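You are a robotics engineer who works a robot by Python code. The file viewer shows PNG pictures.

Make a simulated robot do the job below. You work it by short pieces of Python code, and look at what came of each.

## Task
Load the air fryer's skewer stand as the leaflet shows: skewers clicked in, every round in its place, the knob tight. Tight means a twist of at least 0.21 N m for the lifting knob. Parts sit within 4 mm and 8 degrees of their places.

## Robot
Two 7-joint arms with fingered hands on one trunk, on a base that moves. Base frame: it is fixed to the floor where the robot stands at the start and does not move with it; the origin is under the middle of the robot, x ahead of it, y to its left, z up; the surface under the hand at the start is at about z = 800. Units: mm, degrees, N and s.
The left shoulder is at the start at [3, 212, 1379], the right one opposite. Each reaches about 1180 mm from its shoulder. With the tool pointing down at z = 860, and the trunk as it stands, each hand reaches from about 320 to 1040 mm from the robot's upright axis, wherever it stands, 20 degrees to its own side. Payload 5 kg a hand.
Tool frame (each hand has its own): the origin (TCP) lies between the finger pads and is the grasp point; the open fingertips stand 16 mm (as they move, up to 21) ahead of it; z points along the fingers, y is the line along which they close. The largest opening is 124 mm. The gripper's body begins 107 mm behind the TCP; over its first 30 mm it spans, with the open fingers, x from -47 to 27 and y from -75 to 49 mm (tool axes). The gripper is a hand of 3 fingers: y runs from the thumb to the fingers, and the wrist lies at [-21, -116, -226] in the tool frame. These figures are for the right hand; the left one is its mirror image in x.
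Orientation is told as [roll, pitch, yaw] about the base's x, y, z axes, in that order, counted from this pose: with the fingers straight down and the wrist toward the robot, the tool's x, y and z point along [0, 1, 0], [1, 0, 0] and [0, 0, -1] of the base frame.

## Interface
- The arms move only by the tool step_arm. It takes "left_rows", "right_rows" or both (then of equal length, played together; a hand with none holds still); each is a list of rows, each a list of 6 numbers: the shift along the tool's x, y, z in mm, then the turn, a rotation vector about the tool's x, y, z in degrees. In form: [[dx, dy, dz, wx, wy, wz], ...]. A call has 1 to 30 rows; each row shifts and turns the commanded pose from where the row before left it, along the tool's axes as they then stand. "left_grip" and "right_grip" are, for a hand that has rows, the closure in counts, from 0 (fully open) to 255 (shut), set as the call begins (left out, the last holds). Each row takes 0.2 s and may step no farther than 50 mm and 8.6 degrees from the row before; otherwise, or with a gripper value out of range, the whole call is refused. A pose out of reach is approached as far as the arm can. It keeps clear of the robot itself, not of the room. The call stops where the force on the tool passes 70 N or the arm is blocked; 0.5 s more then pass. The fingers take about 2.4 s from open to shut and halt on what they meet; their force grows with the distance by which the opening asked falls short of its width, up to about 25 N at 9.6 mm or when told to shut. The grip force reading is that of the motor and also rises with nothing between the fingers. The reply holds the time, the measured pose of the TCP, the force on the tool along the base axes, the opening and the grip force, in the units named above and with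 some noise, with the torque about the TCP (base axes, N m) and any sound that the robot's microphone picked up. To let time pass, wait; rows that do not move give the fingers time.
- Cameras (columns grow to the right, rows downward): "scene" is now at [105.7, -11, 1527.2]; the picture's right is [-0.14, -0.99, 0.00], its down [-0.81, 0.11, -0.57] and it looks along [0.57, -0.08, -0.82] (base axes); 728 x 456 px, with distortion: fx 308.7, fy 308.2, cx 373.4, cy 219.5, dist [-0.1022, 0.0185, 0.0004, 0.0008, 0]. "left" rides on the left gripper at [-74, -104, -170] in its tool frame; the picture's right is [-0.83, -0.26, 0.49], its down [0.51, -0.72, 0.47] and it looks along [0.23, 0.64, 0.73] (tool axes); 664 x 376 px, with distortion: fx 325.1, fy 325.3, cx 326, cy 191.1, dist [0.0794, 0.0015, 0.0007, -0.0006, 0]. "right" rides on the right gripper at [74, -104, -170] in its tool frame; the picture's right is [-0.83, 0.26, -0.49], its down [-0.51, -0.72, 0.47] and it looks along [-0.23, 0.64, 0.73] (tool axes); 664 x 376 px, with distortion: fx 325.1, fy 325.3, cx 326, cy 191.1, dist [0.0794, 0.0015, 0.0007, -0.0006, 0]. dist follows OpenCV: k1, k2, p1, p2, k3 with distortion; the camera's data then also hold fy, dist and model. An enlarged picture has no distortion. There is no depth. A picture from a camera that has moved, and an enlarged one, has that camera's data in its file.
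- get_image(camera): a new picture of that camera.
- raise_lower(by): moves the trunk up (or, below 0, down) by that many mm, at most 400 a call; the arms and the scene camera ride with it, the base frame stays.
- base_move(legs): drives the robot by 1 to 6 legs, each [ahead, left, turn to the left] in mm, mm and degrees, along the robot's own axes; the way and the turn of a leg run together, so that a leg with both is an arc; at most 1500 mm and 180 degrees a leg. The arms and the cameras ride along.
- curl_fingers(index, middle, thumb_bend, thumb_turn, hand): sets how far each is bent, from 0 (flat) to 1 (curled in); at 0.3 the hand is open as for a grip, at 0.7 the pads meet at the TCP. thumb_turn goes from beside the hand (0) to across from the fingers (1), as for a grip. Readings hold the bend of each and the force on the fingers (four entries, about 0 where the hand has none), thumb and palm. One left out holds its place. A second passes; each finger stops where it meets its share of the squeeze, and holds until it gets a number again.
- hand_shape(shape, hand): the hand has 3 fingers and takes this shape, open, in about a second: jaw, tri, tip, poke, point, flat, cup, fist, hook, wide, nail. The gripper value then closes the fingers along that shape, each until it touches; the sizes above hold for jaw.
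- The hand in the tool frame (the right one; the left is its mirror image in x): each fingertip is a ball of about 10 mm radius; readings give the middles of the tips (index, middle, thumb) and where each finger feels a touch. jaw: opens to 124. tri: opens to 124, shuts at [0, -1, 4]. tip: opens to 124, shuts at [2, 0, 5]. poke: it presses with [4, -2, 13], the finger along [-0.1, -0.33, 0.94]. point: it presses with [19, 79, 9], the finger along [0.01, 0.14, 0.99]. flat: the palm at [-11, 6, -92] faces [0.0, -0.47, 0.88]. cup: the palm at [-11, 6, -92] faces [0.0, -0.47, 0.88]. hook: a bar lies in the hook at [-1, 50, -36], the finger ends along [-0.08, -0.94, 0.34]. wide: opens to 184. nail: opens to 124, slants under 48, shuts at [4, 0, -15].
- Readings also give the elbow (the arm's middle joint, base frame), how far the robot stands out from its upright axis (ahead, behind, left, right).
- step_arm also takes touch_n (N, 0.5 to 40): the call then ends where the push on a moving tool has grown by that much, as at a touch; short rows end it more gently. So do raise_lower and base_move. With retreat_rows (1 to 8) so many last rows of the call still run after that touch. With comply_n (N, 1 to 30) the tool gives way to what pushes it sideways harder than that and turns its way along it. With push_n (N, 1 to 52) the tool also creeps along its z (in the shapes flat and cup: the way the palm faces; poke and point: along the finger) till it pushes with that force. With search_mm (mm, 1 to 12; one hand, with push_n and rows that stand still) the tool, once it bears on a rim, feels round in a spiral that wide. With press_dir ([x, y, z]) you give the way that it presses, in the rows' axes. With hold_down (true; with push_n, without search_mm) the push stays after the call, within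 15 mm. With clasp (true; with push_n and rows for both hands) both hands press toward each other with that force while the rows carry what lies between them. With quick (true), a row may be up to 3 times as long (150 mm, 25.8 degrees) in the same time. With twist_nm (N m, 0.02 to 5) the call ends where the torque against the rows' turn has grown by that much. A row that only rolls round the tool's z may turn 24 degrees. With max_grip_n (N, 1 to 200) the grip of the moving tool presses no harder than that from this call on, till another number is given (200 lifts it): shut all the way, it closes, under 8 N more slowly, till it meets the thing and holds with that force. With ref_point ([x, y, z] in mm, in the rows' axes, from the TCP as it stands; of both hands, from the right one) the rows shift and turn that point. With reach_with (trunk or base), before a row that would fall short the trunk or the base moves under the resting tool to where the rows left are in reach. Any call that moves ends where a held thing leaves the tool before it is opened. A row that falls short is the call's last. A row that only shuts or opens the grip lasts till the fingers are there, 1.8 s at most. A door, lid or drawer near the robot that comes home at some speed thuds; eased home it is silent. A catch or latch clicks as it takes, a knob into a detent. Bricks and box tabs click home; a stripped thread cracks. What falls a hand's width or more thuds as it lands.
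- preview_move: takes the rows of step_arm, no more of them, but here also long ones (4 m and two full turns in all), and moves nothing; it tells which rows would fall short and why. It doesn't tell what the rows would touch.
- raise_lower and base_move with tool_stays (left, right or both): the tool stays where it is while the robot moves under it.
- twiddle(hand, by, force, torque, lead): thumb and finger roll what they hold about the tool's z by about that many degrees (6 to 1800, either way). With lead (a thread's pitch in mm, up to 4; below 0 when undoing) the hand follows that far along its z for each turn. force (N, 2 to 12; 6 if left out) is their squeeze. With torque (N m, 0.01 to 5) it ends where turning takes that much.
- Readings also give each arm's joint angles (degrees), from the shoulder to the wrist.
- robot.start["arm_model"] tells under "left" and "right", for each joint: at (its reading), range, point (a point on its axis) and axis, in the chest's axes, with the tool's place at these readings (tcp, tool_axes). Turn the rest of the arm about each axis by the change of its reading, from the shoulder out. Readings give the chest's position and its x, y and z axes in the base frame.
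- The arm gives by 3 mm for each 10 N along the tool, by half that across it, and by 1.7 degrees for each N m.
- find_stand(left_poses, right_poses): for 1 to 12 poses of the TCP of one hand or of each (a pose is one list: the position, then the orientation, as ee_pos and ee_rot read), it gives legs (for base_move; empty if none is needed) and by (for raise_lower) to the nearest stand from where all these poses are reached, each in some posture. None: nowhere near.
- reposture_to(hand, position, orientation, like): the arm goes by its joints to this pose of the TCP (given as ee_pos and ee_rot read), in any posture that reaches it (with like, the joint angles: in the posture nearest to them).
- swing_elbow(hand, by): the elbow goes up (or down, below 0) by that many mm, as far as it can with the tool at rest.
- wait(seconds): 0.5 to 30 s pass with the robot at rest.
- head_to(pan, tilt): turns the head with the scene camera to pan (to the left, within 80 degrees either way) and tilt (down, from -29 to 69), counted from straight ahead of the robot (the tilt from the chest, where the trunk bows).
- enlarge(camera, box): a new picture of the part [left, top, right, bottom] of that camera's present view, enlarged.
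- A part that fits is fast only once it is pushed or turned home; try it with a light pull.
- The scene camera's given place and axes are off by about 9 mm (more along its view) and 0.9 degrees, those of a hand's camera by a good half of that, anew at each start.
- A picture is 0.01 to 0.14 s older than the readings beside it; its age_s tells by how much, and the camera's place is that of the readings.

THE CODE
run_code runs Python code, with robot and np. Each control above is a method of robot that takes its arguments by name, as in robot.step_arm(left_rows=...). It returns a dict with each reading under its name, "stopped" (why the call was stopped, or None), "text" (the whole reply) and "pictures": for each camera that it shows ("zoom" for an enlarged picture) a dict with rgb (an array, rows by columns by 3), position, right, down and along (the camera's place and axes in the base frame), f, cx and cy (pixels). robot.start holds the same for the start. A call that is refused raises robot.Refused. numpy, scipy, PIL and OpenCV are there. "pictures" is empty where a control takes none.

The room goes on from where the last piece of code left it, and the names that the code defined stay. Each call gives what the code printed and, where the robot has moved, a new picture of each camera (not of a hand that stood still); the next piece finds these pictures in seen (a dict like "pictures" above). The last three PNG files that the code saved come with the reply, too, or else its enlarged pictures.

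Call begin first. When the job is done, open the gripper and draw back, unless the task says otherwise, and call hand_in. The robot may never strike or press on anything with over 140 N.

Request:
begin()

```text
The code runs in /workdir/runs/start0.
t: 0.0
left_ee_pos: [617.2, 183.8, 1059.4]
left_ee_rot: [-0.1, 0.1, -0.1]
left_wrist_force: [0.0, 0.2, -0.1]
left_wrist_torque: [-0.01, -0.04, 0.0]
left_grip_width: 123.5
left_finger_force: 0.1
left_shape: jaw
left_bend: [0.3, 0.3, 0.3, 0.97]
left_finger forces: [0.0, 0.1, 0.2, 0.1, 0.0, 0.1]
left_fingertips: [[-8.9, 71.2, 3.9], [15.3, 71.1, 5.3], [0.0, -72.5, 1.2]]
left_joint angles: [41.4, 40.0, -33.4, 122.5, 31.0, -94.8, 44.7]
left_elbow: [240.8, 505.4, 1084.4]
right_ee_pos: [619.6, -312.2, 1025.6]
right_ee_rot: [0.0, 0.0, 0.0]
right_wrist_force: [1.0, 0.6, -0.2]
right_wrist_torque: [0.0, -0.04, 0.0]
right_grip_width: 124.0
right_finger_force: 0.0
right_shape: jaw
right_bend: [0.3, 0.3, 0.3, 0.97]
right_finger forces: [0.0, 0.0, 0.1, 0.0, 0.0, 0.1]
right_fingertips: [[9.4, 71.3, 3.1], [-16.1, 72.5, 5.3], [-0.1, -72.1, 2.1]]
right_joint angles: [25.5, 37.7, -9.9, 118.9, 31.2, -90.4, 24.5]
right_elbow: [157.3, -498.8, 1030.3]
trunk travel left (down, up): [-563.0, 0.0]
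robot x, y, heading: [-0.8, -1.4, 0.1]
stands out: [715.0, 260.0, 597.0, 592.0]
chest position: [-18.7, -1.2, 1381.2]
chest axes: [[0.9931, 0.0, -0.1172], [0.0, 1.0, 0.0], [0.1172, 0.0, 0.9931]]
head pan, tilt: [-7.9, 55.0]
at 0 s; pictures: scene, right, left
```

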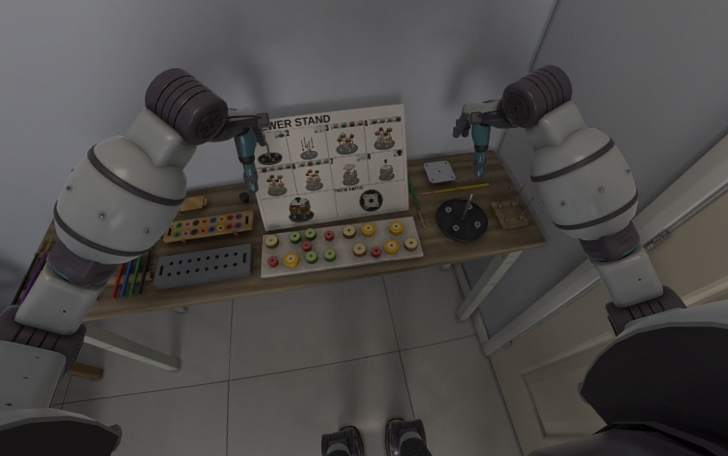

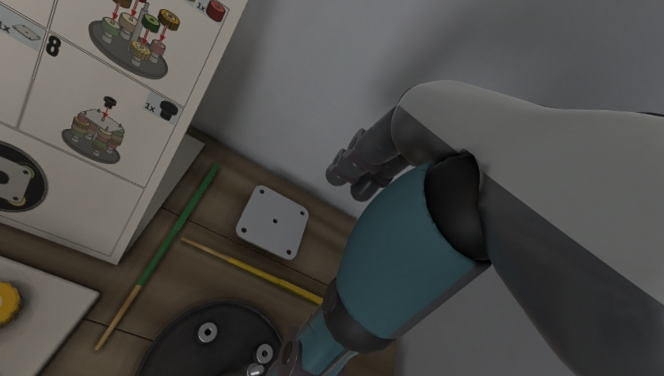

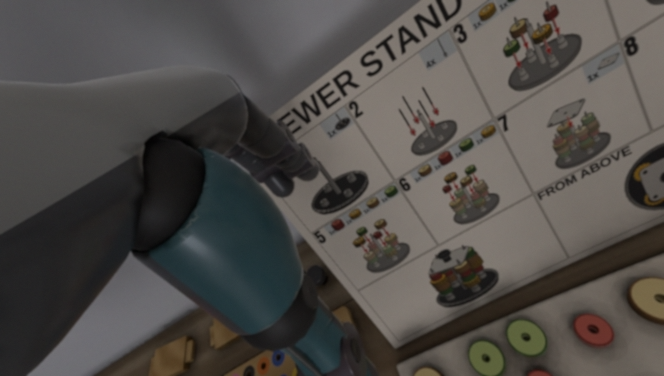

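```python
from PIL import Image
print(robot.start.keys())
print(robot.start['arm_model'])
def save(p,name,scale=1,gain=1.0):
    a=np.clip(p['rgb'].astype(float)*gain,0,255).astype(np.uint8)
    im=Image.fromarray(a)
    if scale!=1: im=im.resize((int(im.width*scale),int(im.height*scale)),Image.LANCZOS)
    im.save(name)
r=robot.enlarge(camera='scene',box=[245,95,420,235]); z1=r['pictures']['zoom']; print(z1['rgb'].shape, {k:v for k,v in z1.items() if k!='rgb'})
r=robot.enlarge(camera='scene',box=[250,205,430,290]); z2=r['pictures']['zoom']
r=robot.enlarge(camera='scene',box=[400,145,560,260]); z3=r['pictures']['zoom']
save(z1,'a.png',gain=1.6);save(z2,'b.png',gain=1.6);save(z3,'c.png',gain=1.8)
```

```text
dict_keys(['stopped', 'text', 't', 'left_ee_pos', 'left_ee_rot', 'left_wrist_force', 'left_wrist_torque', 'left_grip_width', 'left_finger_force', 'left_shape', 'left_bend', 'left_finger forces', 'left_fingertips', 'left_joint angles', 'left_elbow', 'right_ee_pos', 'right_ee_rot', 'right_wrist_force', 'right_wrist_torque', 'right_grip_width', 'right_finger_force', 'right_shape', 'right_bend', 'right_finger forces', 'right_fingertips', 'right_joint angles', 'right_elbow', 'trunk travel left (down, up)', 'robot x, y, heading', 'stands out', 'chest position', 'chest axes', 'head pan, tilt', 'pictures', 'arm_model'])
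{'left': {'at': [41.36, 39.97, -33.43, 122.47, 30.98, -94.81, 44.73], 'range': [[-66.0, 170.0], [-23.0, 147.0], [-147.0, 147.0], [2.0, 144.0], [-164.0, 164.0], [-115.0, 115.0], [-172.0, 172.0]], 'point': [[20.0, 127.9, 0.0], [20.0, 211.7, 0.0], [92.7, 303.9, -82.6], [293.1, 503.9, -264.9], [389.2, 416.1, -199.1], [525.5, 205.6, -34.0], [563.5, 205.6, -73.7]], 'axis': [[0.0, -1.0, 0.0], [0.7506, 0.0, 0.6607], [-0.5064, -0.6424, 0.5753], [-0.0593, -0.6396, -0.7664], [-0.4539, 0.701, -0.55], [-0.5084, -0.7107, -0.4863], [-0.6911, -0.0001, 0.7228]], 'slides': [False, False, False, False, False, False, False], 'tcp': [666.9, 184.3, -244.4], 'tool_axes': [[-0.0003, 1.0, -0.0001], [0.9931, 0.0003, 0.117], [0.117, -0.0001, -0.9931]]}, 'right': {'at': [25.48, 37.67, -9.85, 118.88, 31.23, -90.37, 24.46], 'range': [[-66.0, 170.0], [-23.0, 147.0], [-147.0, 147.0], [2.0, 144.0], [-164.0, 164.0], [-115.0, 115.0], [-172.0, 172.0]], 'point': [[20.0, -128.0, 0.0], [20.0, -211.7, 0.0], [68.9, -299.4, -102.5], [216.4, -499.3, -330.0], [335.7, -457.6, -257.2], [532.1, -333.4, -67.0], [570.0, -333.4, -106.7]], 'axis': [[0.0, -1.0, 0.0], [-0.9027, 0.0, -0.4302], [0.3405, -0.6112, -0.7145], [-0.1046, -0.7798, 0.6172], [0.6537, 0.4138, 0.6336], [0.2992, -0.9104, 0.2859], [0.6909, 0.0, -0.723]], 'slides': [False, False, False, False, False, False, False], 'tcp': [673.4, -312.0, -277.4], 'tool_axes': [[0.0003, 1.0, 0.0002], [0.9932, -0.0003, 0.1167], [0.1167, 0.0002, -0.9932]]}}
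(453, 728, 3) {'position': array([ 105.7,  -11. , 1527.2]), 'right': array([-0.1375, -0.9905,  0.    ]), 'down': array([-0.8109,  0.1126, -0.5742]), 'along': array([ 0.5688, -0.079 , -0.8187]), 'f': 964.3, 'cx': 497.8, 'cy': 404.0, 'age_s': 0.089}
at 0 s; pictures: a.png, b.png, c.png
```

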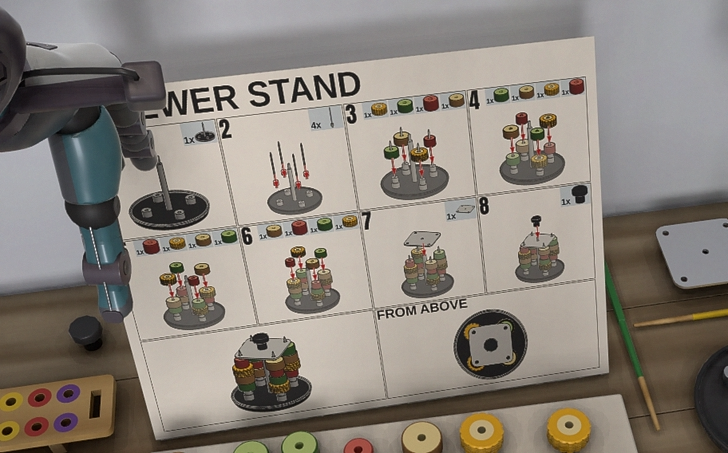

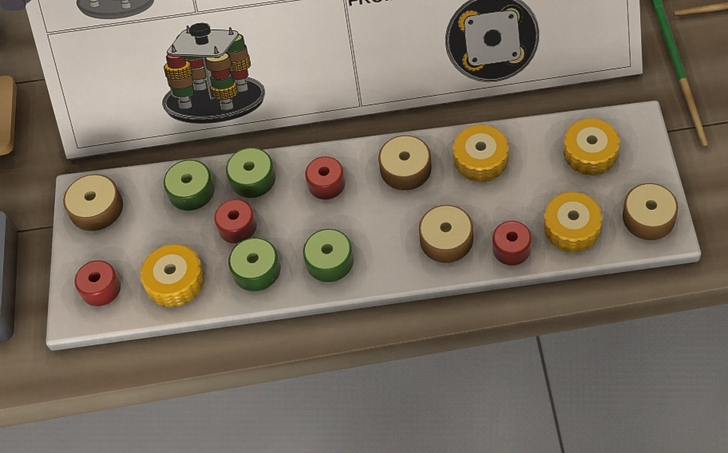

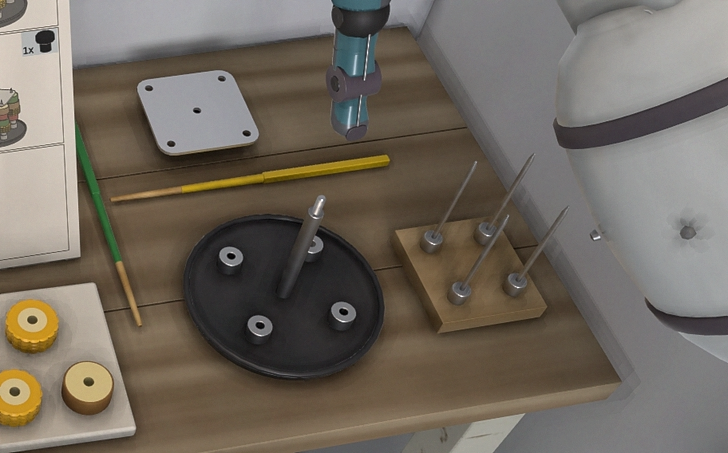

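```python
def zoom(cam,box,name=None,gain=1.6,scale=1):
    r=robot.enlarge(camera=cam,box=[int(round(b)) for b in box]); z=r['pictures']['zoom']
    if name: save(z,name,gain=gain,scale=scale)
    return z
zoom('scene',[255,110,335,165],'a.png',scale=1.5)
zoom('scene',[325,108,410,162],'b.png',scale=1.5)
zoom('scene',[255,150,345,205],'c.png',scale=1.5)
print(1)
```

```text
1
at 0 s; pictures: a.png, b.png, c.png
```

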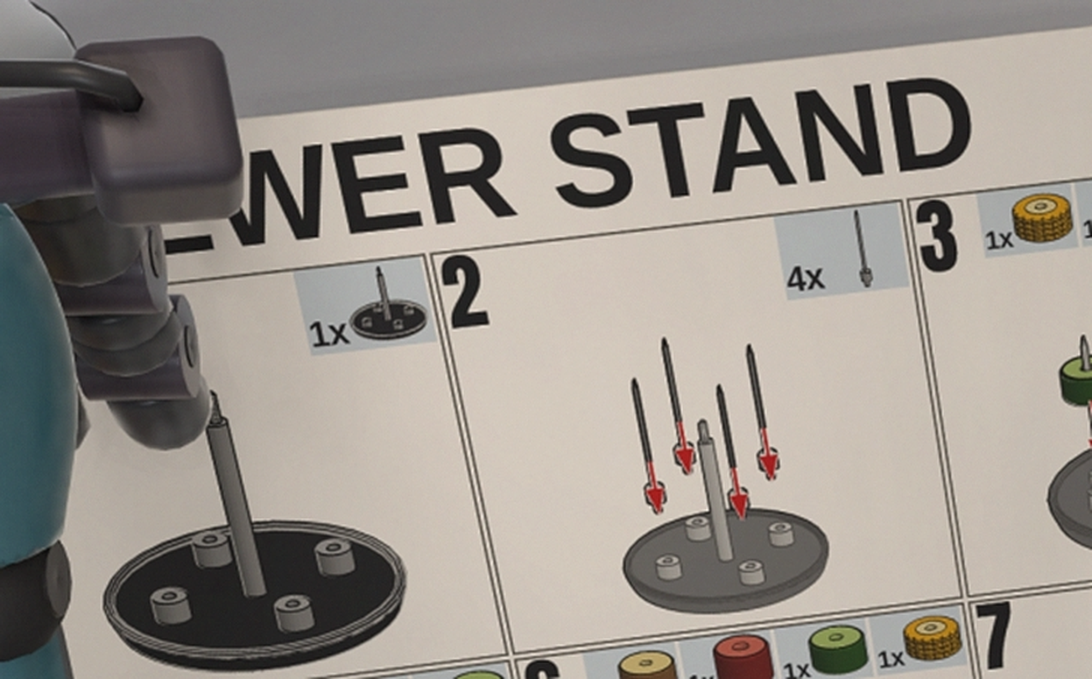

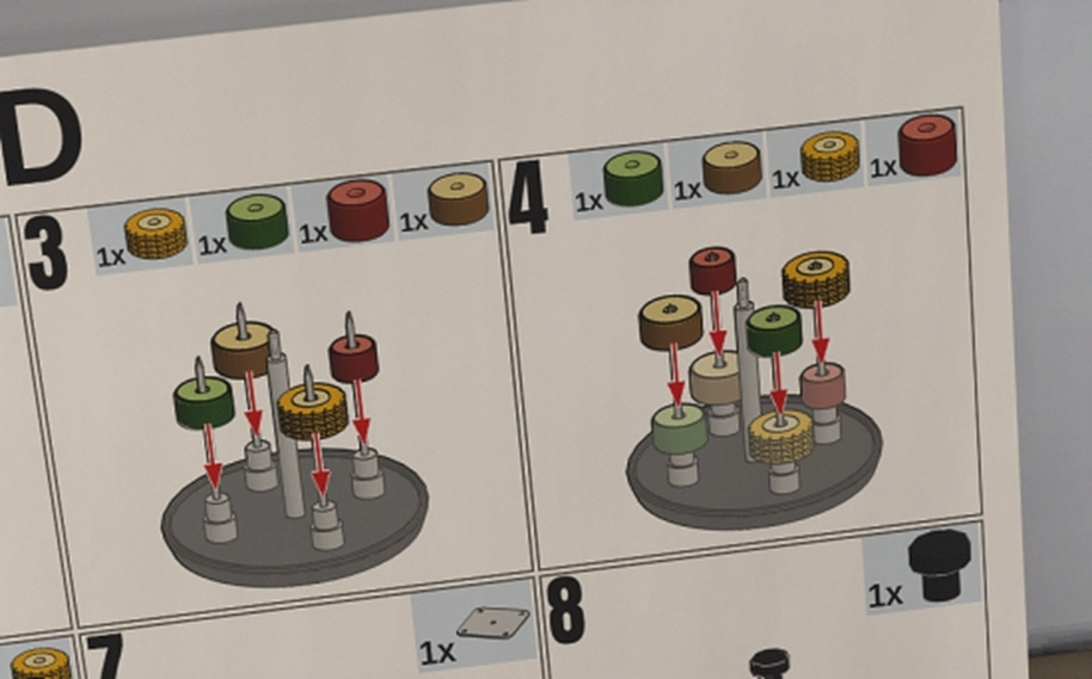

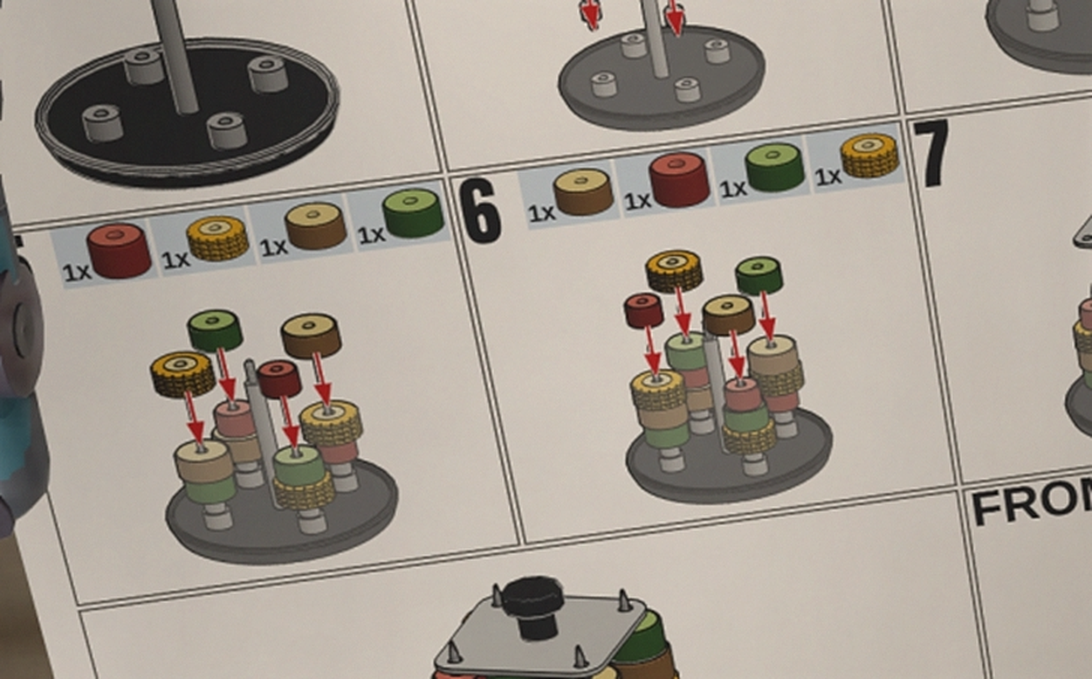

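```python
zoom('scene',[330,148,410,198],'a.png',scale=1.5)
zoom('scene',[270,190,330,228],'b.png',scale=1.5)
zoom('scene',[335,180,410,220],'c.png',scale=1.5)
print(1)
```

```text
1
at 0 s; pictures: a.png, b.png, c.png
```

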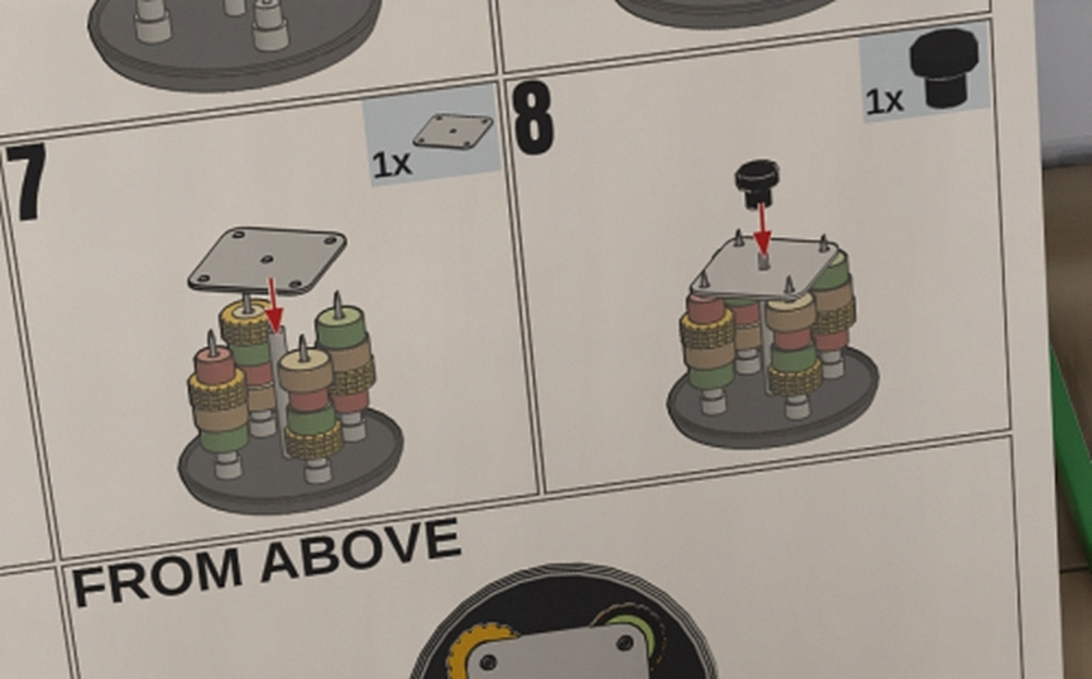

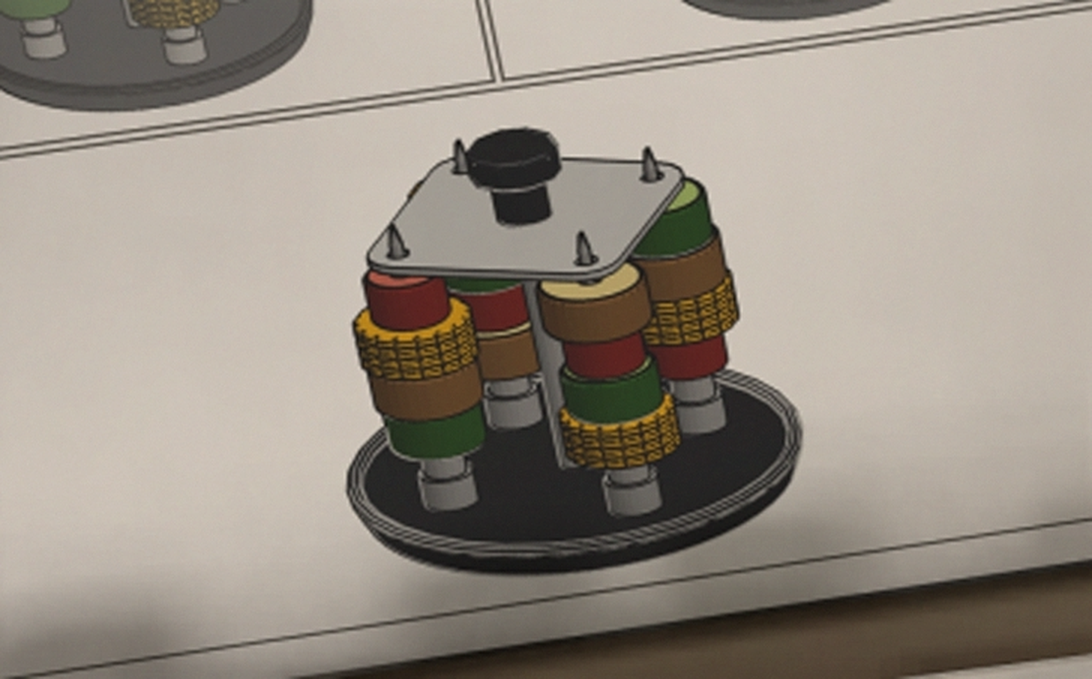

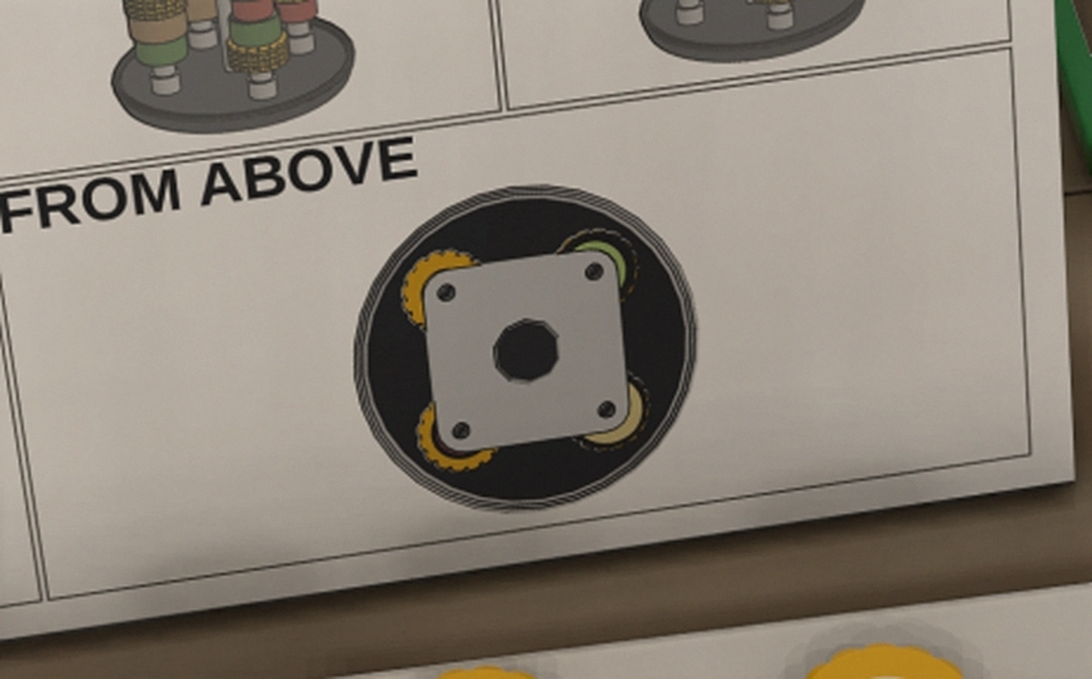

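```python
import cv2
from scipy.spatial.transform import Rotation as Rot
np.set_printoptions(precision=2,suppress=True,linewidth=160)
R0=np.array([[0,1,0],[1,0,0],[0,0,-1.]]).T
def rot2R(rpy): return Rot.from_euler('xyz',rpy,degrees=True).as_matrix()@R0
def R2rot(R): return Rot.from_matrix(R@R0.T).as_euler('xyz',degrees=True)
def ray(p,uv):
    u,v=uv
    if 'dist' in p and p['dist'] is not None:
        K=np.array([[p['f'],0,p['cx']],[0,p.get('fy',p['f']),p['cy']],[0,0,1]])
        x,y=cv2.undistortPoints(np.array([[[u,v]]],float),K,np.array(p['dist'],float))[0,0]
    else:
        x=(u-p['cx'])/p['f']; y=(v-p['cy'])/p.get('fy',p['f'])
    d=x*np.array(p['right'])+y*np.array(p['down'])+np.array(p['along'])
    return np.array(p['position'],float),d/np.linalg.norm(d)
def onz(p,uv,z):
    o,d=ray(p,uv); return o+d*(z-o[2])/d[2]
def proj(p,X):
    X=np.atleast_2d(X)-np.array(p['position'])
    c=np.stack([X@np.array(p['right']),X@np.array(p['down']),X@np.array(p['along'])],1)
    K=np.array([[p['f'],0,p['cx']],[0,p.get('fy',p['f']),p['cy']],[0,0,1]])
    dist=np.array(p['dist'],float) if p.get('dist') is not None else np.zeros(5)
    return cv2.projectPoints(c,np.zeros(3),np.zeros(3),K,dist)[0][:,0].squeeze()
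def tri(rays):
    A=np.zeros((3,3));b=np.zeros(3)
    for o,d in rays:
        M=np.eye(3)-np.outer(d,d);A+=M;b+=M@o
    X=np.linalg.solve(A,b)
    return X,[float(np.linalg.norm(np.cross(X-o,d))) for o,d in rays]
sc=robot.start['pictures']['scene']; print({k:v for k,v in sc.items() if k!='rgb'})
for n,uv,z in [('tableFR',(620,383),800),('tableBR',(408,27),800),('plate',(196,110),803),('sBL',(230,256),820),('sBR',(316,243),820),('sFL',(260,325),820),('sFR',(343,312),820),('post',(284,293),805),('sk1',(432,236),830),('sk2',(487,227),830),('sk3',(460,288),830),('sk4',(516,279),830)]:
    print(n,onz(z3,uv,z))
for n,uv in [('b',(90,196)),('g',(187,178)),('g',(249,166)),('r',(324,171)),('b',(404,156)),('y',(481,146)),('y',(592,139)),('r',(233,215)),('r',(94,277)),('y',(170,268)),('g',(252,258)),('g',(327,248)),('b',(445,227)),('r',(511,236)),('y',(573,215)),('b',(651,205))]:
    print(n,onz(z2,uv,828))
for n,uv,z in [('knob',(86,329),825),('leafBL',(157,438),800),('leafBR',(608,373),800)]:
    print(n,onz(z1,uv,z))
save(sc,'a.png',scale=2,gain=1.6)
```

```text
{'position': array([ 105.7,  -11. , 1527.2]), 'right': array([-0.14, -0.99,  0.  ]), 'down': array([-0.81,  0.11, -0.57]), 'along': array([ 0.57, -0.08, -0.82]), 'f': 308.7, 'cx': 373.4, 'cy': 219.5, 'fy': 308.2, 'dist': array([-0.1 ,  0.02,  0.  ,  0.  ,  0.  ]), 'model': 'radial', 'age_s': 0.089}
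tableFR [ 466.15 -553.59  800.  ]
tableBR [ 847.18 -537.8   800.  ]
plate [ 770.   -318.73  803.  ]
sBL [ 602.59 -297.55  820.  ]
sBR [ 605.62 -366.18  820.  ]
sFL [ 538.56 -301.84  820.  ]
sFR [ 541.28 -365.5   820.  ]
post [ 573.44 -334.49  805.  ]
sk1 [ 592.92 -450.36  830.  ]
sk2 [ 595.47 -495.13  830.  ]
sk3 [ 543.82 -452.61  830.  ]
sk4 [ 545.92 -496.71  830.  ]
b [562.15 201.9  828.  ]
g [567.53 138.1  828.  ]
g [571.42  96.65 828.  ]
r [560.44  46.63 828.  ]
b [565.04  -7.92 828.  ]
y [565.92 -60.84 828.  ]
y [ 561.16 -137.06  828.  ]
r [534.37 107.87 828.  ]
r [500.61 196.16 828.  ]
y [500.46 148.31 828.  ]
g [500.51  96.17 828.  ]
g [501.18  47.96 828.  ]
b [506.17 -29.38 828.  ]
r [493.59 -71.18 828.  ]
y [ 503.59 -113.86  828.  ]
b [ 504.02 -166.3   828.  ]
knob [732.19 293.12 825.  ]
leafBL [616.08 227.4  800.  ]
leafBR [ 631.99 -188.94  800.  ]
at 0 s; pictures: a.png
```

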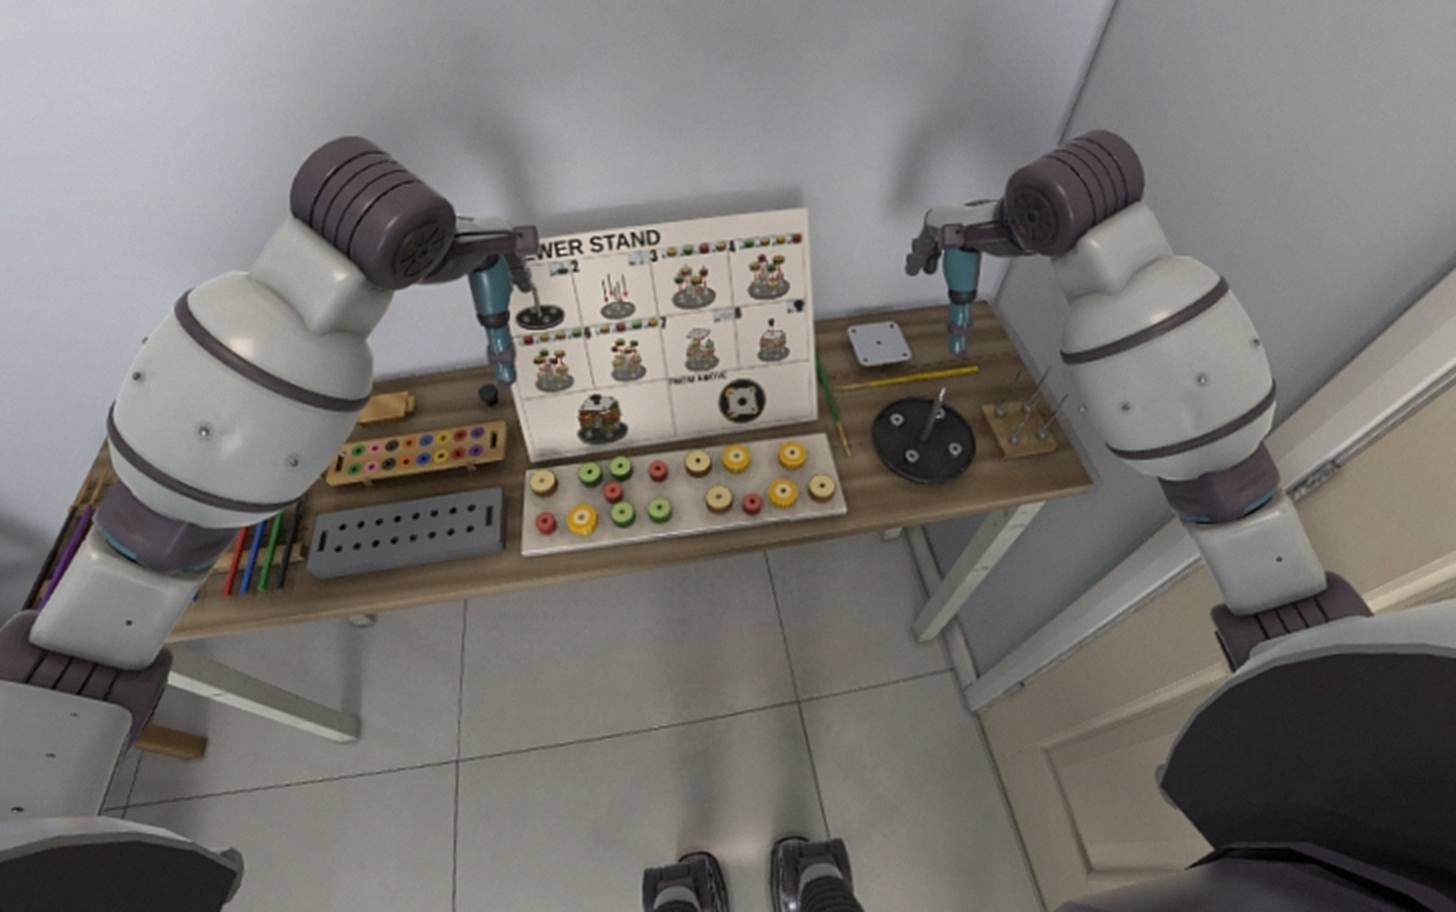

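```python
for uv in [(905,535),(940,620),(968,705),(975,712),(1060,905)]:
    print(uv,onz(sc,np.array(uv)/2,0))
r=robot.head_to(pan=-50,tilt=50); print(r['text'])
p=robot.get_image(camera='scene')['pictures']['scene']; pR=p
save(p,'a.png',scale=2,gain=1.6)
```

```text
(905, 535) [ 787.74 -544.09    0.  ]
(940, 620) [ 541.43 -567.44    0.  ]
(968, 705) [ 328.72 -572.32    0.  ]
(975, 712) [ 310.43 -583.92    0.  ]
(1060, 905) [ -99.65 -640.75    0.  ]
t: 1.5
left_ee_pos: [617.2, 183.8, 1059.4]
left_ee_rot: [-0.1, 0.1, -0.1]
left_wrist_force: [-0.1, -0.3, -0.9]
left_wrist_torque: [0.0, 0.02, 0.01]
left_grip_width: 123.5
left_finger_force: 0.1
left_shape: jaw
left_bend: [0.3, 0.3, 0.3, 0.97]
left_finger forces: [0.1, 0.0, 0.0, 0.1, 0.1, 0.1]
left_fingertips: [[-8.9, 71.2, 3.9], [15.3, 71.1, 5.3], [0.0, -72.5, 1.2]]
left_joint angles: [41.4, 40.0, -33.4, 122.5, 31.0, -94.8, 44.7]
left_elbow: [240.8, 505.4, 1084.4]
right_ee_pos: [619.5, -312.2, 1025.6]
right_ee_rot: [0.0, 0.0, 0.0]
right_wrist_force: [-0.6, 0.0, 0.3]
right_wrist_torque: [0.0, 0.02, -0.03]
right_grip_width: 123.7
right_finger_force: 0.0
right_shape: jaw
right_bend: [0.3, 0.3, 0.3, 0.97]
right_finger forces: [0.0, 0.0, 0.1, 0.0, 0.0, 0.1]
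right_fingertips: [[9.4, 71.3, 3.1], [-16.1, 72.5, 5.3], [-0.1, -72.1, 2.1]]
right_joint angles: [25.5, 37.7, -9.9, 118.9, 31.2, -90.4, 24.5]
right_elbow: [157.3, -498.8, 1030.3]
trunk travel left (down, up): [-563.0, 0.0]
robot x, y, heading: [-0.8, -1.4, 0.1]
stands out: [715.0, 260.0, 597.0, 592.0]
chest position: [-18.7, -1.2, 1381.2]
chest axes: [[0.9931, 0.0, -0.1172], [0.0, 1.0, 0.0], [0.1172, 0.0, 0.9931]]
head pan, tilt: [-49.9, 50.0]
at 1 s; pictures: scene, a.png
```

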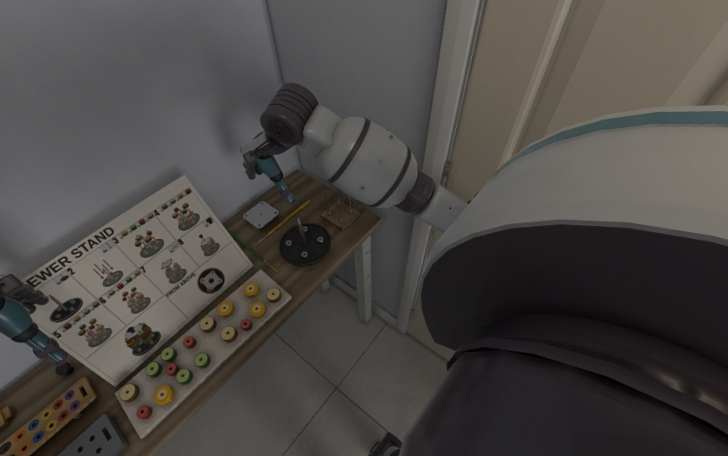

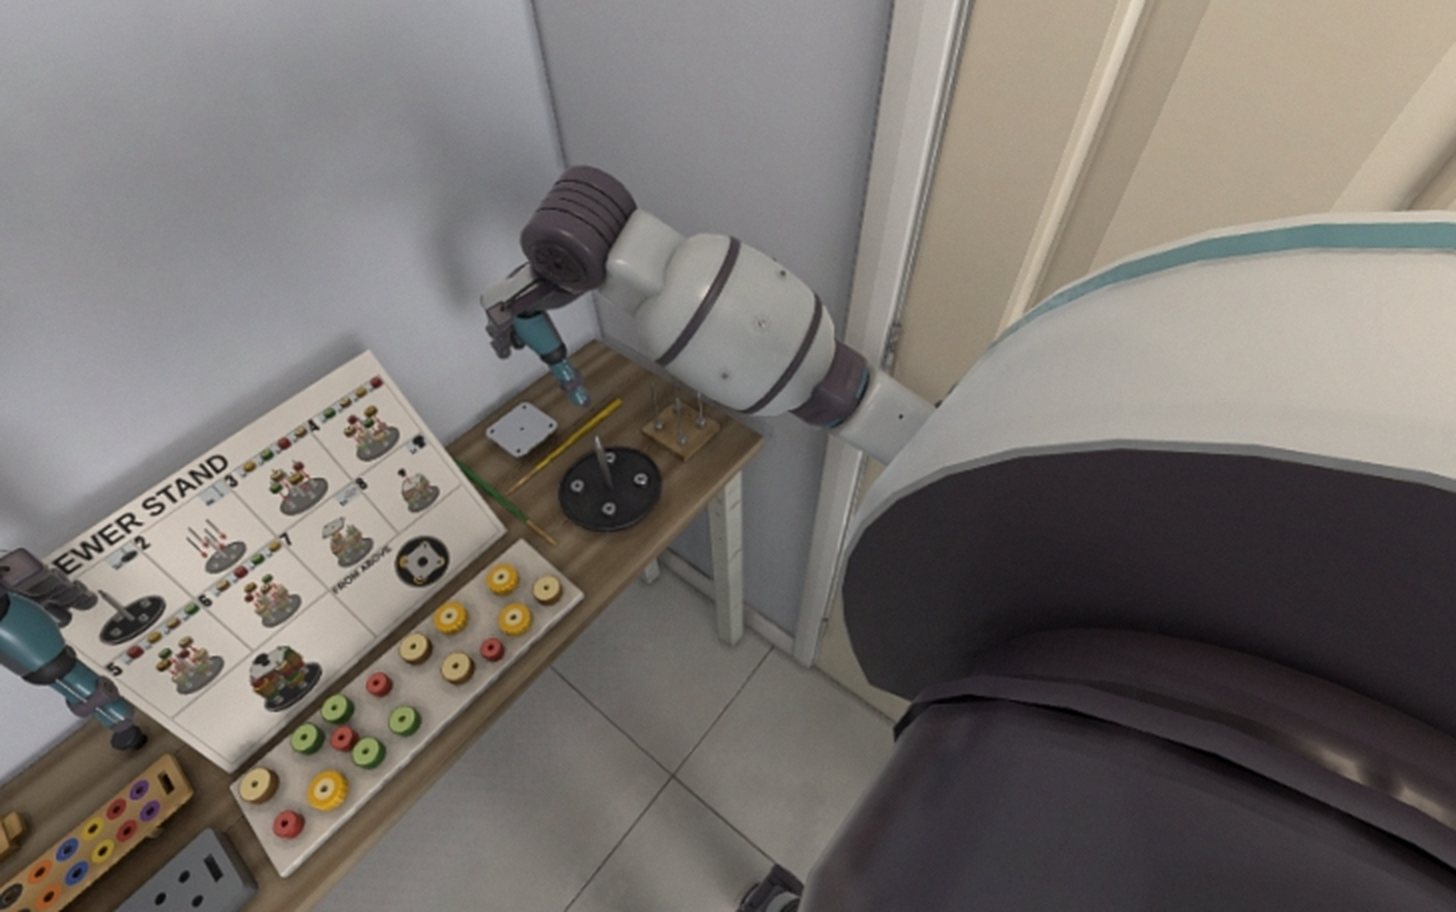

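```python
for uv in [(811,668),(890,735),(770,650),(665,570)]:
    print(uv,onz(pR,np.array(uv)/2,0))
for uv in [(765,437),(597,340)]:
    print(uv,onz(pR,np.array(uv)/2,800))
r=robot.head_to(pan=55,tilt=45)
p=robot.get_image(camera='scene')['pictures']['scene']; pL=p
save(p,'a.png',scale=2,gain=1.6)
```

```text
(811, 668) [ 306.96 -581.68    0.  ]
(890, 735) [  65.49 -570.04    0.  ]
(770, 650) [ 415.07 -552.4     0.  ]
(665, 570) [ 780.09 -542.71    0.  ]
(765, 437) [ 460.29 -558.75  800.  ]
(597, 340) [ 838.9  -542.11  800.  ]
at 4 s; pictures: scene, a.png
```

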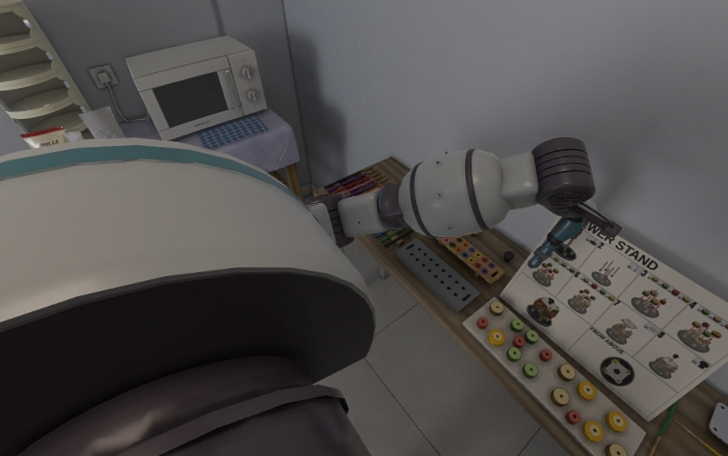

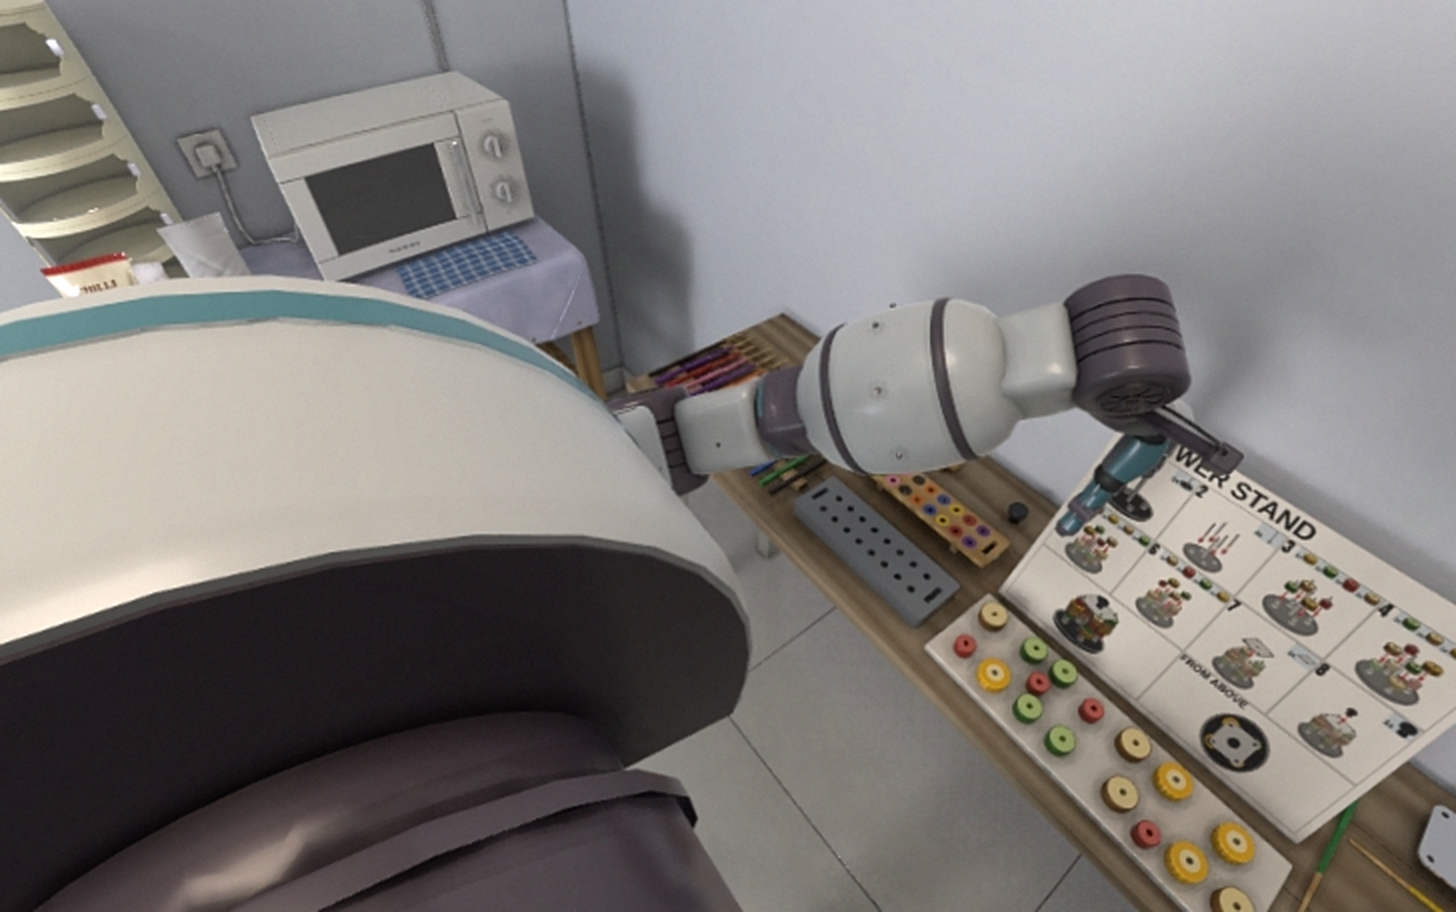

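```python
BL=onz(z1,(157,438),800);BR=onz(z1,(608,373),800)
e=(BL-BR);e/=np.linalg.norm(e);print(e,np.degrees(np.arctan2(-e[0],e[1])))
o,d=ray(z1,(594,37)); t=((BR-o)@e)/(d@e); print('top right',o+t*d)
rc=robot.start['pictures']['right']; print({k:v for k,v in rc.items() if k!='rgb'})
print(tri([ray(rc,(118,264)),ray(z1,(608,373))]))
print('plate c',tri([ray(rc,(275,221)),ray(z3,(196,110))]))
print('sock BL',tri([ray(rc,(207,332)),ray(z3,(230,256))]))
print('sock BR',tri([ray(rc,(264,353)),ray(z3,(316,243))]))
o,d=ray(z1,(594,37))
for uv in [(250,0),(200,100)]:
    print(uv,tri([ray(rc,uv),(BR,(o+t*d-BR)/np.linalg.norm(o+t*d-BR))]))

S={'last':r}
def st(r=None):
    if r is not None: S['last']=r
    return S['last']
def pose(h): 
    r=st(); return np.array(r[h+'_ee_pos'],float),rot2R(r[h+'_ee_rot'])
def brief(r,h):
    print(f"t={r['t']} stop={r['stopped']} pos={r[h+'_ee_pos']} rot={r[h+'_ee_rot']} F={r[h+'_wrist_force']} T={r[h+'_wrist_torque']} w={r[h+'_grip_width']} ff={r[h+'_finger_force']} elbow={r[h+'_elbow']}")
    known=set(robot.start.keys())
    ex={k:v for k,v in r.items() if k not in known}
    if ex: print('   extra',ex)
def mkrows(p0,Ra,p1,Rb,step=30,astep=6,n=None):
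    rv=Rot.from_matrix(Ra.T@Rb).as_rotvec()
    if n is None: n=max(1,int(np.ceil(max(np.linalg.norm(p1-p0)/step,np.degrees(np.linalg.norm(rv))/astep))))
    rows=[];R=Ra.copy();dR=Rot.from_rotvec(rv/n).as_matrix()
    for i in range(n):
        rows.append([float(x) for x in list(R.T@((p1-p0)/n))+list(np.degrees(rv/n))]);R=R@dR
    return rows
def path_rows(h,wps,step=30,astep=6):
    p,R=pose(h);rows=[]
    for q,Q in wps:
        q=p if q is None else np.array(q,float)
        Q=R if Q is None else (rot2R(Q) if np.ndim(Q)==1 else Q)
        rows+=mkrows(p,R,q,Q,step,astep);p,R=q,Q
    return rows
def go(h,wps,step=30,astep=6,grip=None,quiet=False,**kw):
    rows=path_rows(h,wps,step,astep)
    while rows:
        a={h+'_rows':rows[:30]};rows=rows[30:]
        if grip is not None:a[h+'_grip']=int(grip)
        r=st(robot.step_arm(**a,**kw))
        if r['stopped']:break
    if not quiet or r['stopped']: brief(r,h)
    return r
print(robot.preview_move(left_rows=path_rows('left',[([450,300,1120],[0,0,0])]))['text'])
```

```text
[-0.04  1.   -0.  ] 2.1894432543913838
top right [ 780.02 -183.28 1058.63]
{'position': array([ 514.7, -237.8, 1198.9]), 'right': array([ 0.26, -0.83,  0.49]), 'down': array([-0.72, -0.51, -0.47]), 'along': array([ 0.64, -0.23, -0.73]), 'f': 325.1, 'cx': 326.0, 'cy': 191.1, 'fy': 325.3, 'dist': array([ 0.08,  0.  ,  0.  , -0.  ,  0.  ]), 'model': 'radial', 'age_s': 0.082}
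(array([ 620.58, -182.79,  818.65]), [2.4635300617064, 2.4635300617062557])
plate c (array([ 737.94, -302.02,  839.67]), [1.817267982673396, 1.8172679826731502])
sock BL (array([ 593.1 , -289.41,  835.07]), [2.308711166174972, 2.3087111661750055])
sock BR (array([ 596.37, -354.5 ,  834.5 ]), [4.369891741698981, 4.369891741699018])
(250, 0) (array([ 773.41, -178.84, 1049.09]), [4.770366313460568, 4.770366313460539])
(200, 100) (array([ 728.46, -179.46,  971.12]), [5.893743898197355, 5.893743898197356])
left hand would fall short: row 8 (row 8: joint 4 at its end (1 is at the shoulder); short by 8.0 mm and 0.0 degrees; the last pose is in reach with the trunk moved by -300.0 mm; with reach_with the robot looks for a place from which the rows are in reach)
left fingertips at the last pose, as now bent (base frame): [[520.0, 291.0, 1117.0], [520.0, 316.0, 1116.0], [377.0, 300.0, 1119.0]]
at 4 s; pictures: scene
```

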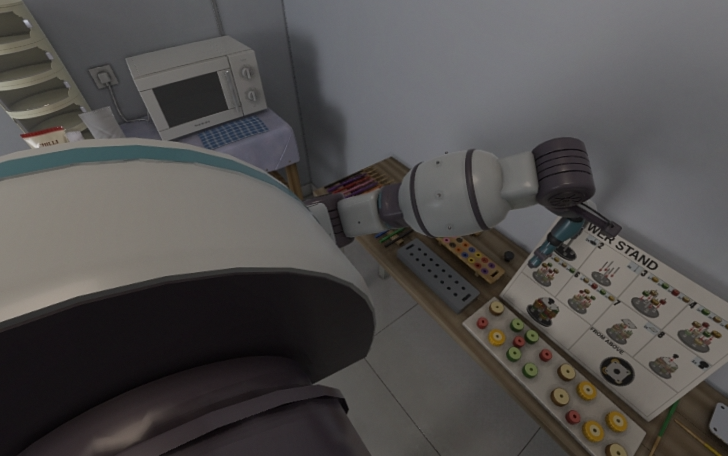

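```python
print(robot.preview_move(left_rows=path_rows('left',[([480,330,1060],[0,0,0])]))['text'])
r=go('left',[([480,330,1060],[0,0,0])])
r=st(robot.base_move(legs=[[0,150,0]])); print(r['text'])
r=st(robot.head_to(pan=-20,tilt=52))
```

```text
every row is in reach
left fingertips at the last pose, as now bent (base frame): [[550.0, 322.0, 1057.0], [550.0, 347.0, 1056.0], [407.0, 330.0, 1059.0]]
t=5.7 stop=None pos=[480.4, 330.1, 1062.0] rot=[-0.1, 0.1, -0.1] F=[0.4, -0.2, -1.1] T=[-0.02, 0.07, -0.01] w=123.8 ff=0.0 elbow=[50.6, 650.0, 1198.9]
   extra {"left joints allow a turn about the tool's z of": [230.0, -50.0]}
t: 7.8
left_ee_pos: [479.1, 478.7, 1061.7]
left_ee_rot: [0.0, 0.1, -0.1]
left_wrist_force: [0.2, 0.0, 0.1]
left_wrist_torque: [0.02, 0.0, -0.01]
left_grip_width: 123.8
left_finger_force: 0.0
left_shape: jaw
left_bend: [0.3, 0.3, 0.3, 0.97]
left_finger forces: [0.0, 0.0, 0.0, 0.0, 0.0, 0.0]
left_fingertips: [[-8.9, 71.2, 3.9], [15.3, 71.1, 5.3], [0.0, -72.5, 1.2]]
left_joint angles: [10.7, 68.0, -8.9, 138.1, 44.3, -78.1, 48.1]
left_elbow: [52.5, 804.5, 1200.3]
right_ee_pos: [619.3, -163.0, 1027.0]
right_ee_rot: [0.1, 0.0, 0.0]
right_wrist_force: [-0.3, -0.4, 0.9]
right_wrist_torque: [0.05, 0.02, 0.0]
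right_grip_width: 123.7
right_finger_force: 0.1
right_shape: jaw
right_bend: [0.3, 0.3, 0.3, 0.97]
right_finger forces: [0.0, 0.0, 0.0, 0.0, 0.1, 0.1]
right_fingertips: [[9.4, 71.3, 3.1], [-16.1, 72.5, 5.3], [-0.1, -72.1, 2.1]]
right_joint angles: [25.5, 37.7, -9.8, 118.9, 31.2, -90.4, 24.5]
right_elbow: [159.0, -350.1, 1028.4]
trunk travel left (down, up): [-563.0, 0.0]
robot x, y, heading: [3.0, 149.7, -0.2]
stands out: [715.0, 260.0, 746.0, 594.0]
chest position: [-16.4, 148.3, 1381.0]
chest axes: [[0.993, 0.0001, -0.1182], [0.0001, 1.0, 0.0015], [0.1182, -0.0015, 0.993]]
head pan, tilt: [55.1, 45.1]
at 10 s; pictures: scene, right, left
```

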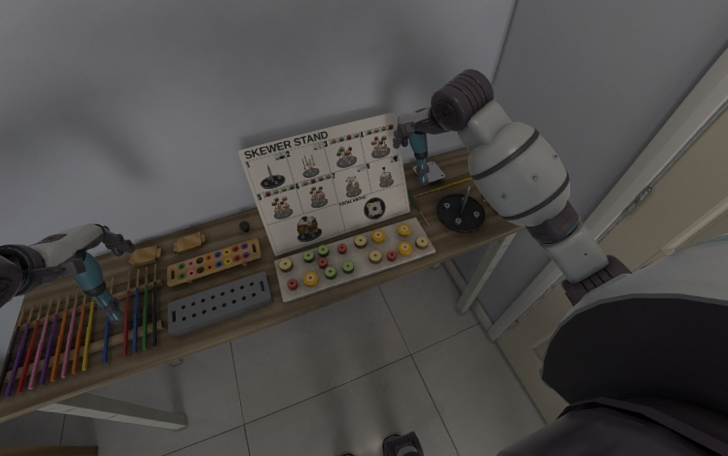

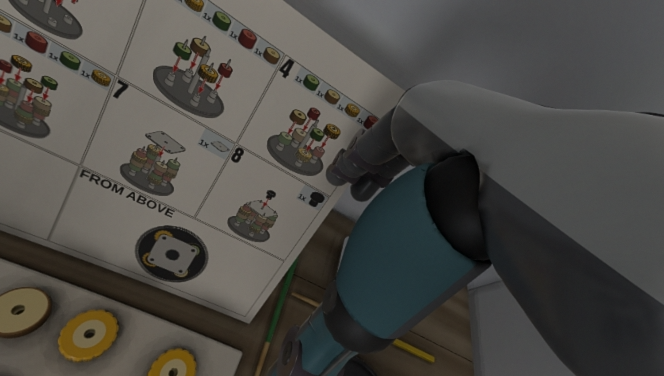

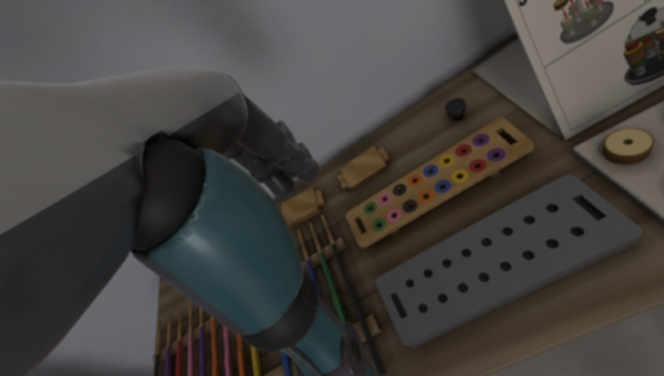

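```python
r=st(robot.base_move(legs=[[0,0,-25]])); print(r['text'])
r=st(robot.head_to(pan=-10,tilt=50))
print(robot.find_stand(right_poses=[[545,-497,930,0,0,-45],[570,-333,900,0,0,-25],[560,200,825,0,0,0],[500,196,825,0,0,0],[770,-318,810,0,0,-25]])['text'])
```

```text
t: 11.5
left_ee_pos: [574.0, 249.0, 1059.8]
left_ee_rot: [-0.1, 0.0, -25.0]
left_wrist_force: [0.5, 0.6, 0.5]
left_wrist_torque: [-0.04, -0.02, 0.02]
left_grip_width: 123.8
left_finger_force: 0.2
left_shape: jaw
left_bend: [0.3, 0.3, 0.3, 0.97]
left_finger forces: [0.0, 0.0, 0.1, 0.0, 0.0, 0.1]
left_fingertips: [[-8.9, 71.2, 3.9], [15.3, 71.1, 5.3], [0.0, -72.5, 1.2]]
left_joint angles: [10.7, 68.0, -8.9, 138.1, 44.3, -78.1, 48.1]
left_elbow: [321.5, 720.5, 1199.6]
right_ee_pos: [431.0, -393.3, 1027.9]
right_ee_rot: [0.1, 0.1, -25.0]
right_wrist_force: [-0.3, 0.6, -0.6]
right_wrist_torque: [-0.01, 0.01, 0.02]
right_grip_width: 123.7
right_finger_force: 0.1
right_shape: jaw
right_bend: [0.3, 0.3, 0.3, 0.97]
right_finger forces: [0.0, 0.1, 0.0, 0.0, 0.0, 0.1]
right_fingertips: [[9.4, 71.3, 3.1], [-16.1, 72.5, 5.3], [-0.1, -72.1, 2.1]]
right_joint angles: [25.5, 37.7, -9.8, 118.9, 31.3, -90.4, 24.5]
right_elbow: [-63.5, -368.8, 1027.4]
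trunk travel left (down, up): [-563.0, 0.0]
robot x, y, heading: [3.3, 153.5, -25.0]
stands out: [715.0, 260.0, 748.0, 592.0]
chest position: [-14.3, 157.2, 1380.5]
chest axes: [[0.9004, -0.4187, -0.118], [0.4216, 0.9068, -0.0004], [0.1071, -0.0494, 0.993]]
head pan, tilt: [-20.1, 52.0]
legs: []
by: -200.0
at 13 s; pictures: scene, right, left
```

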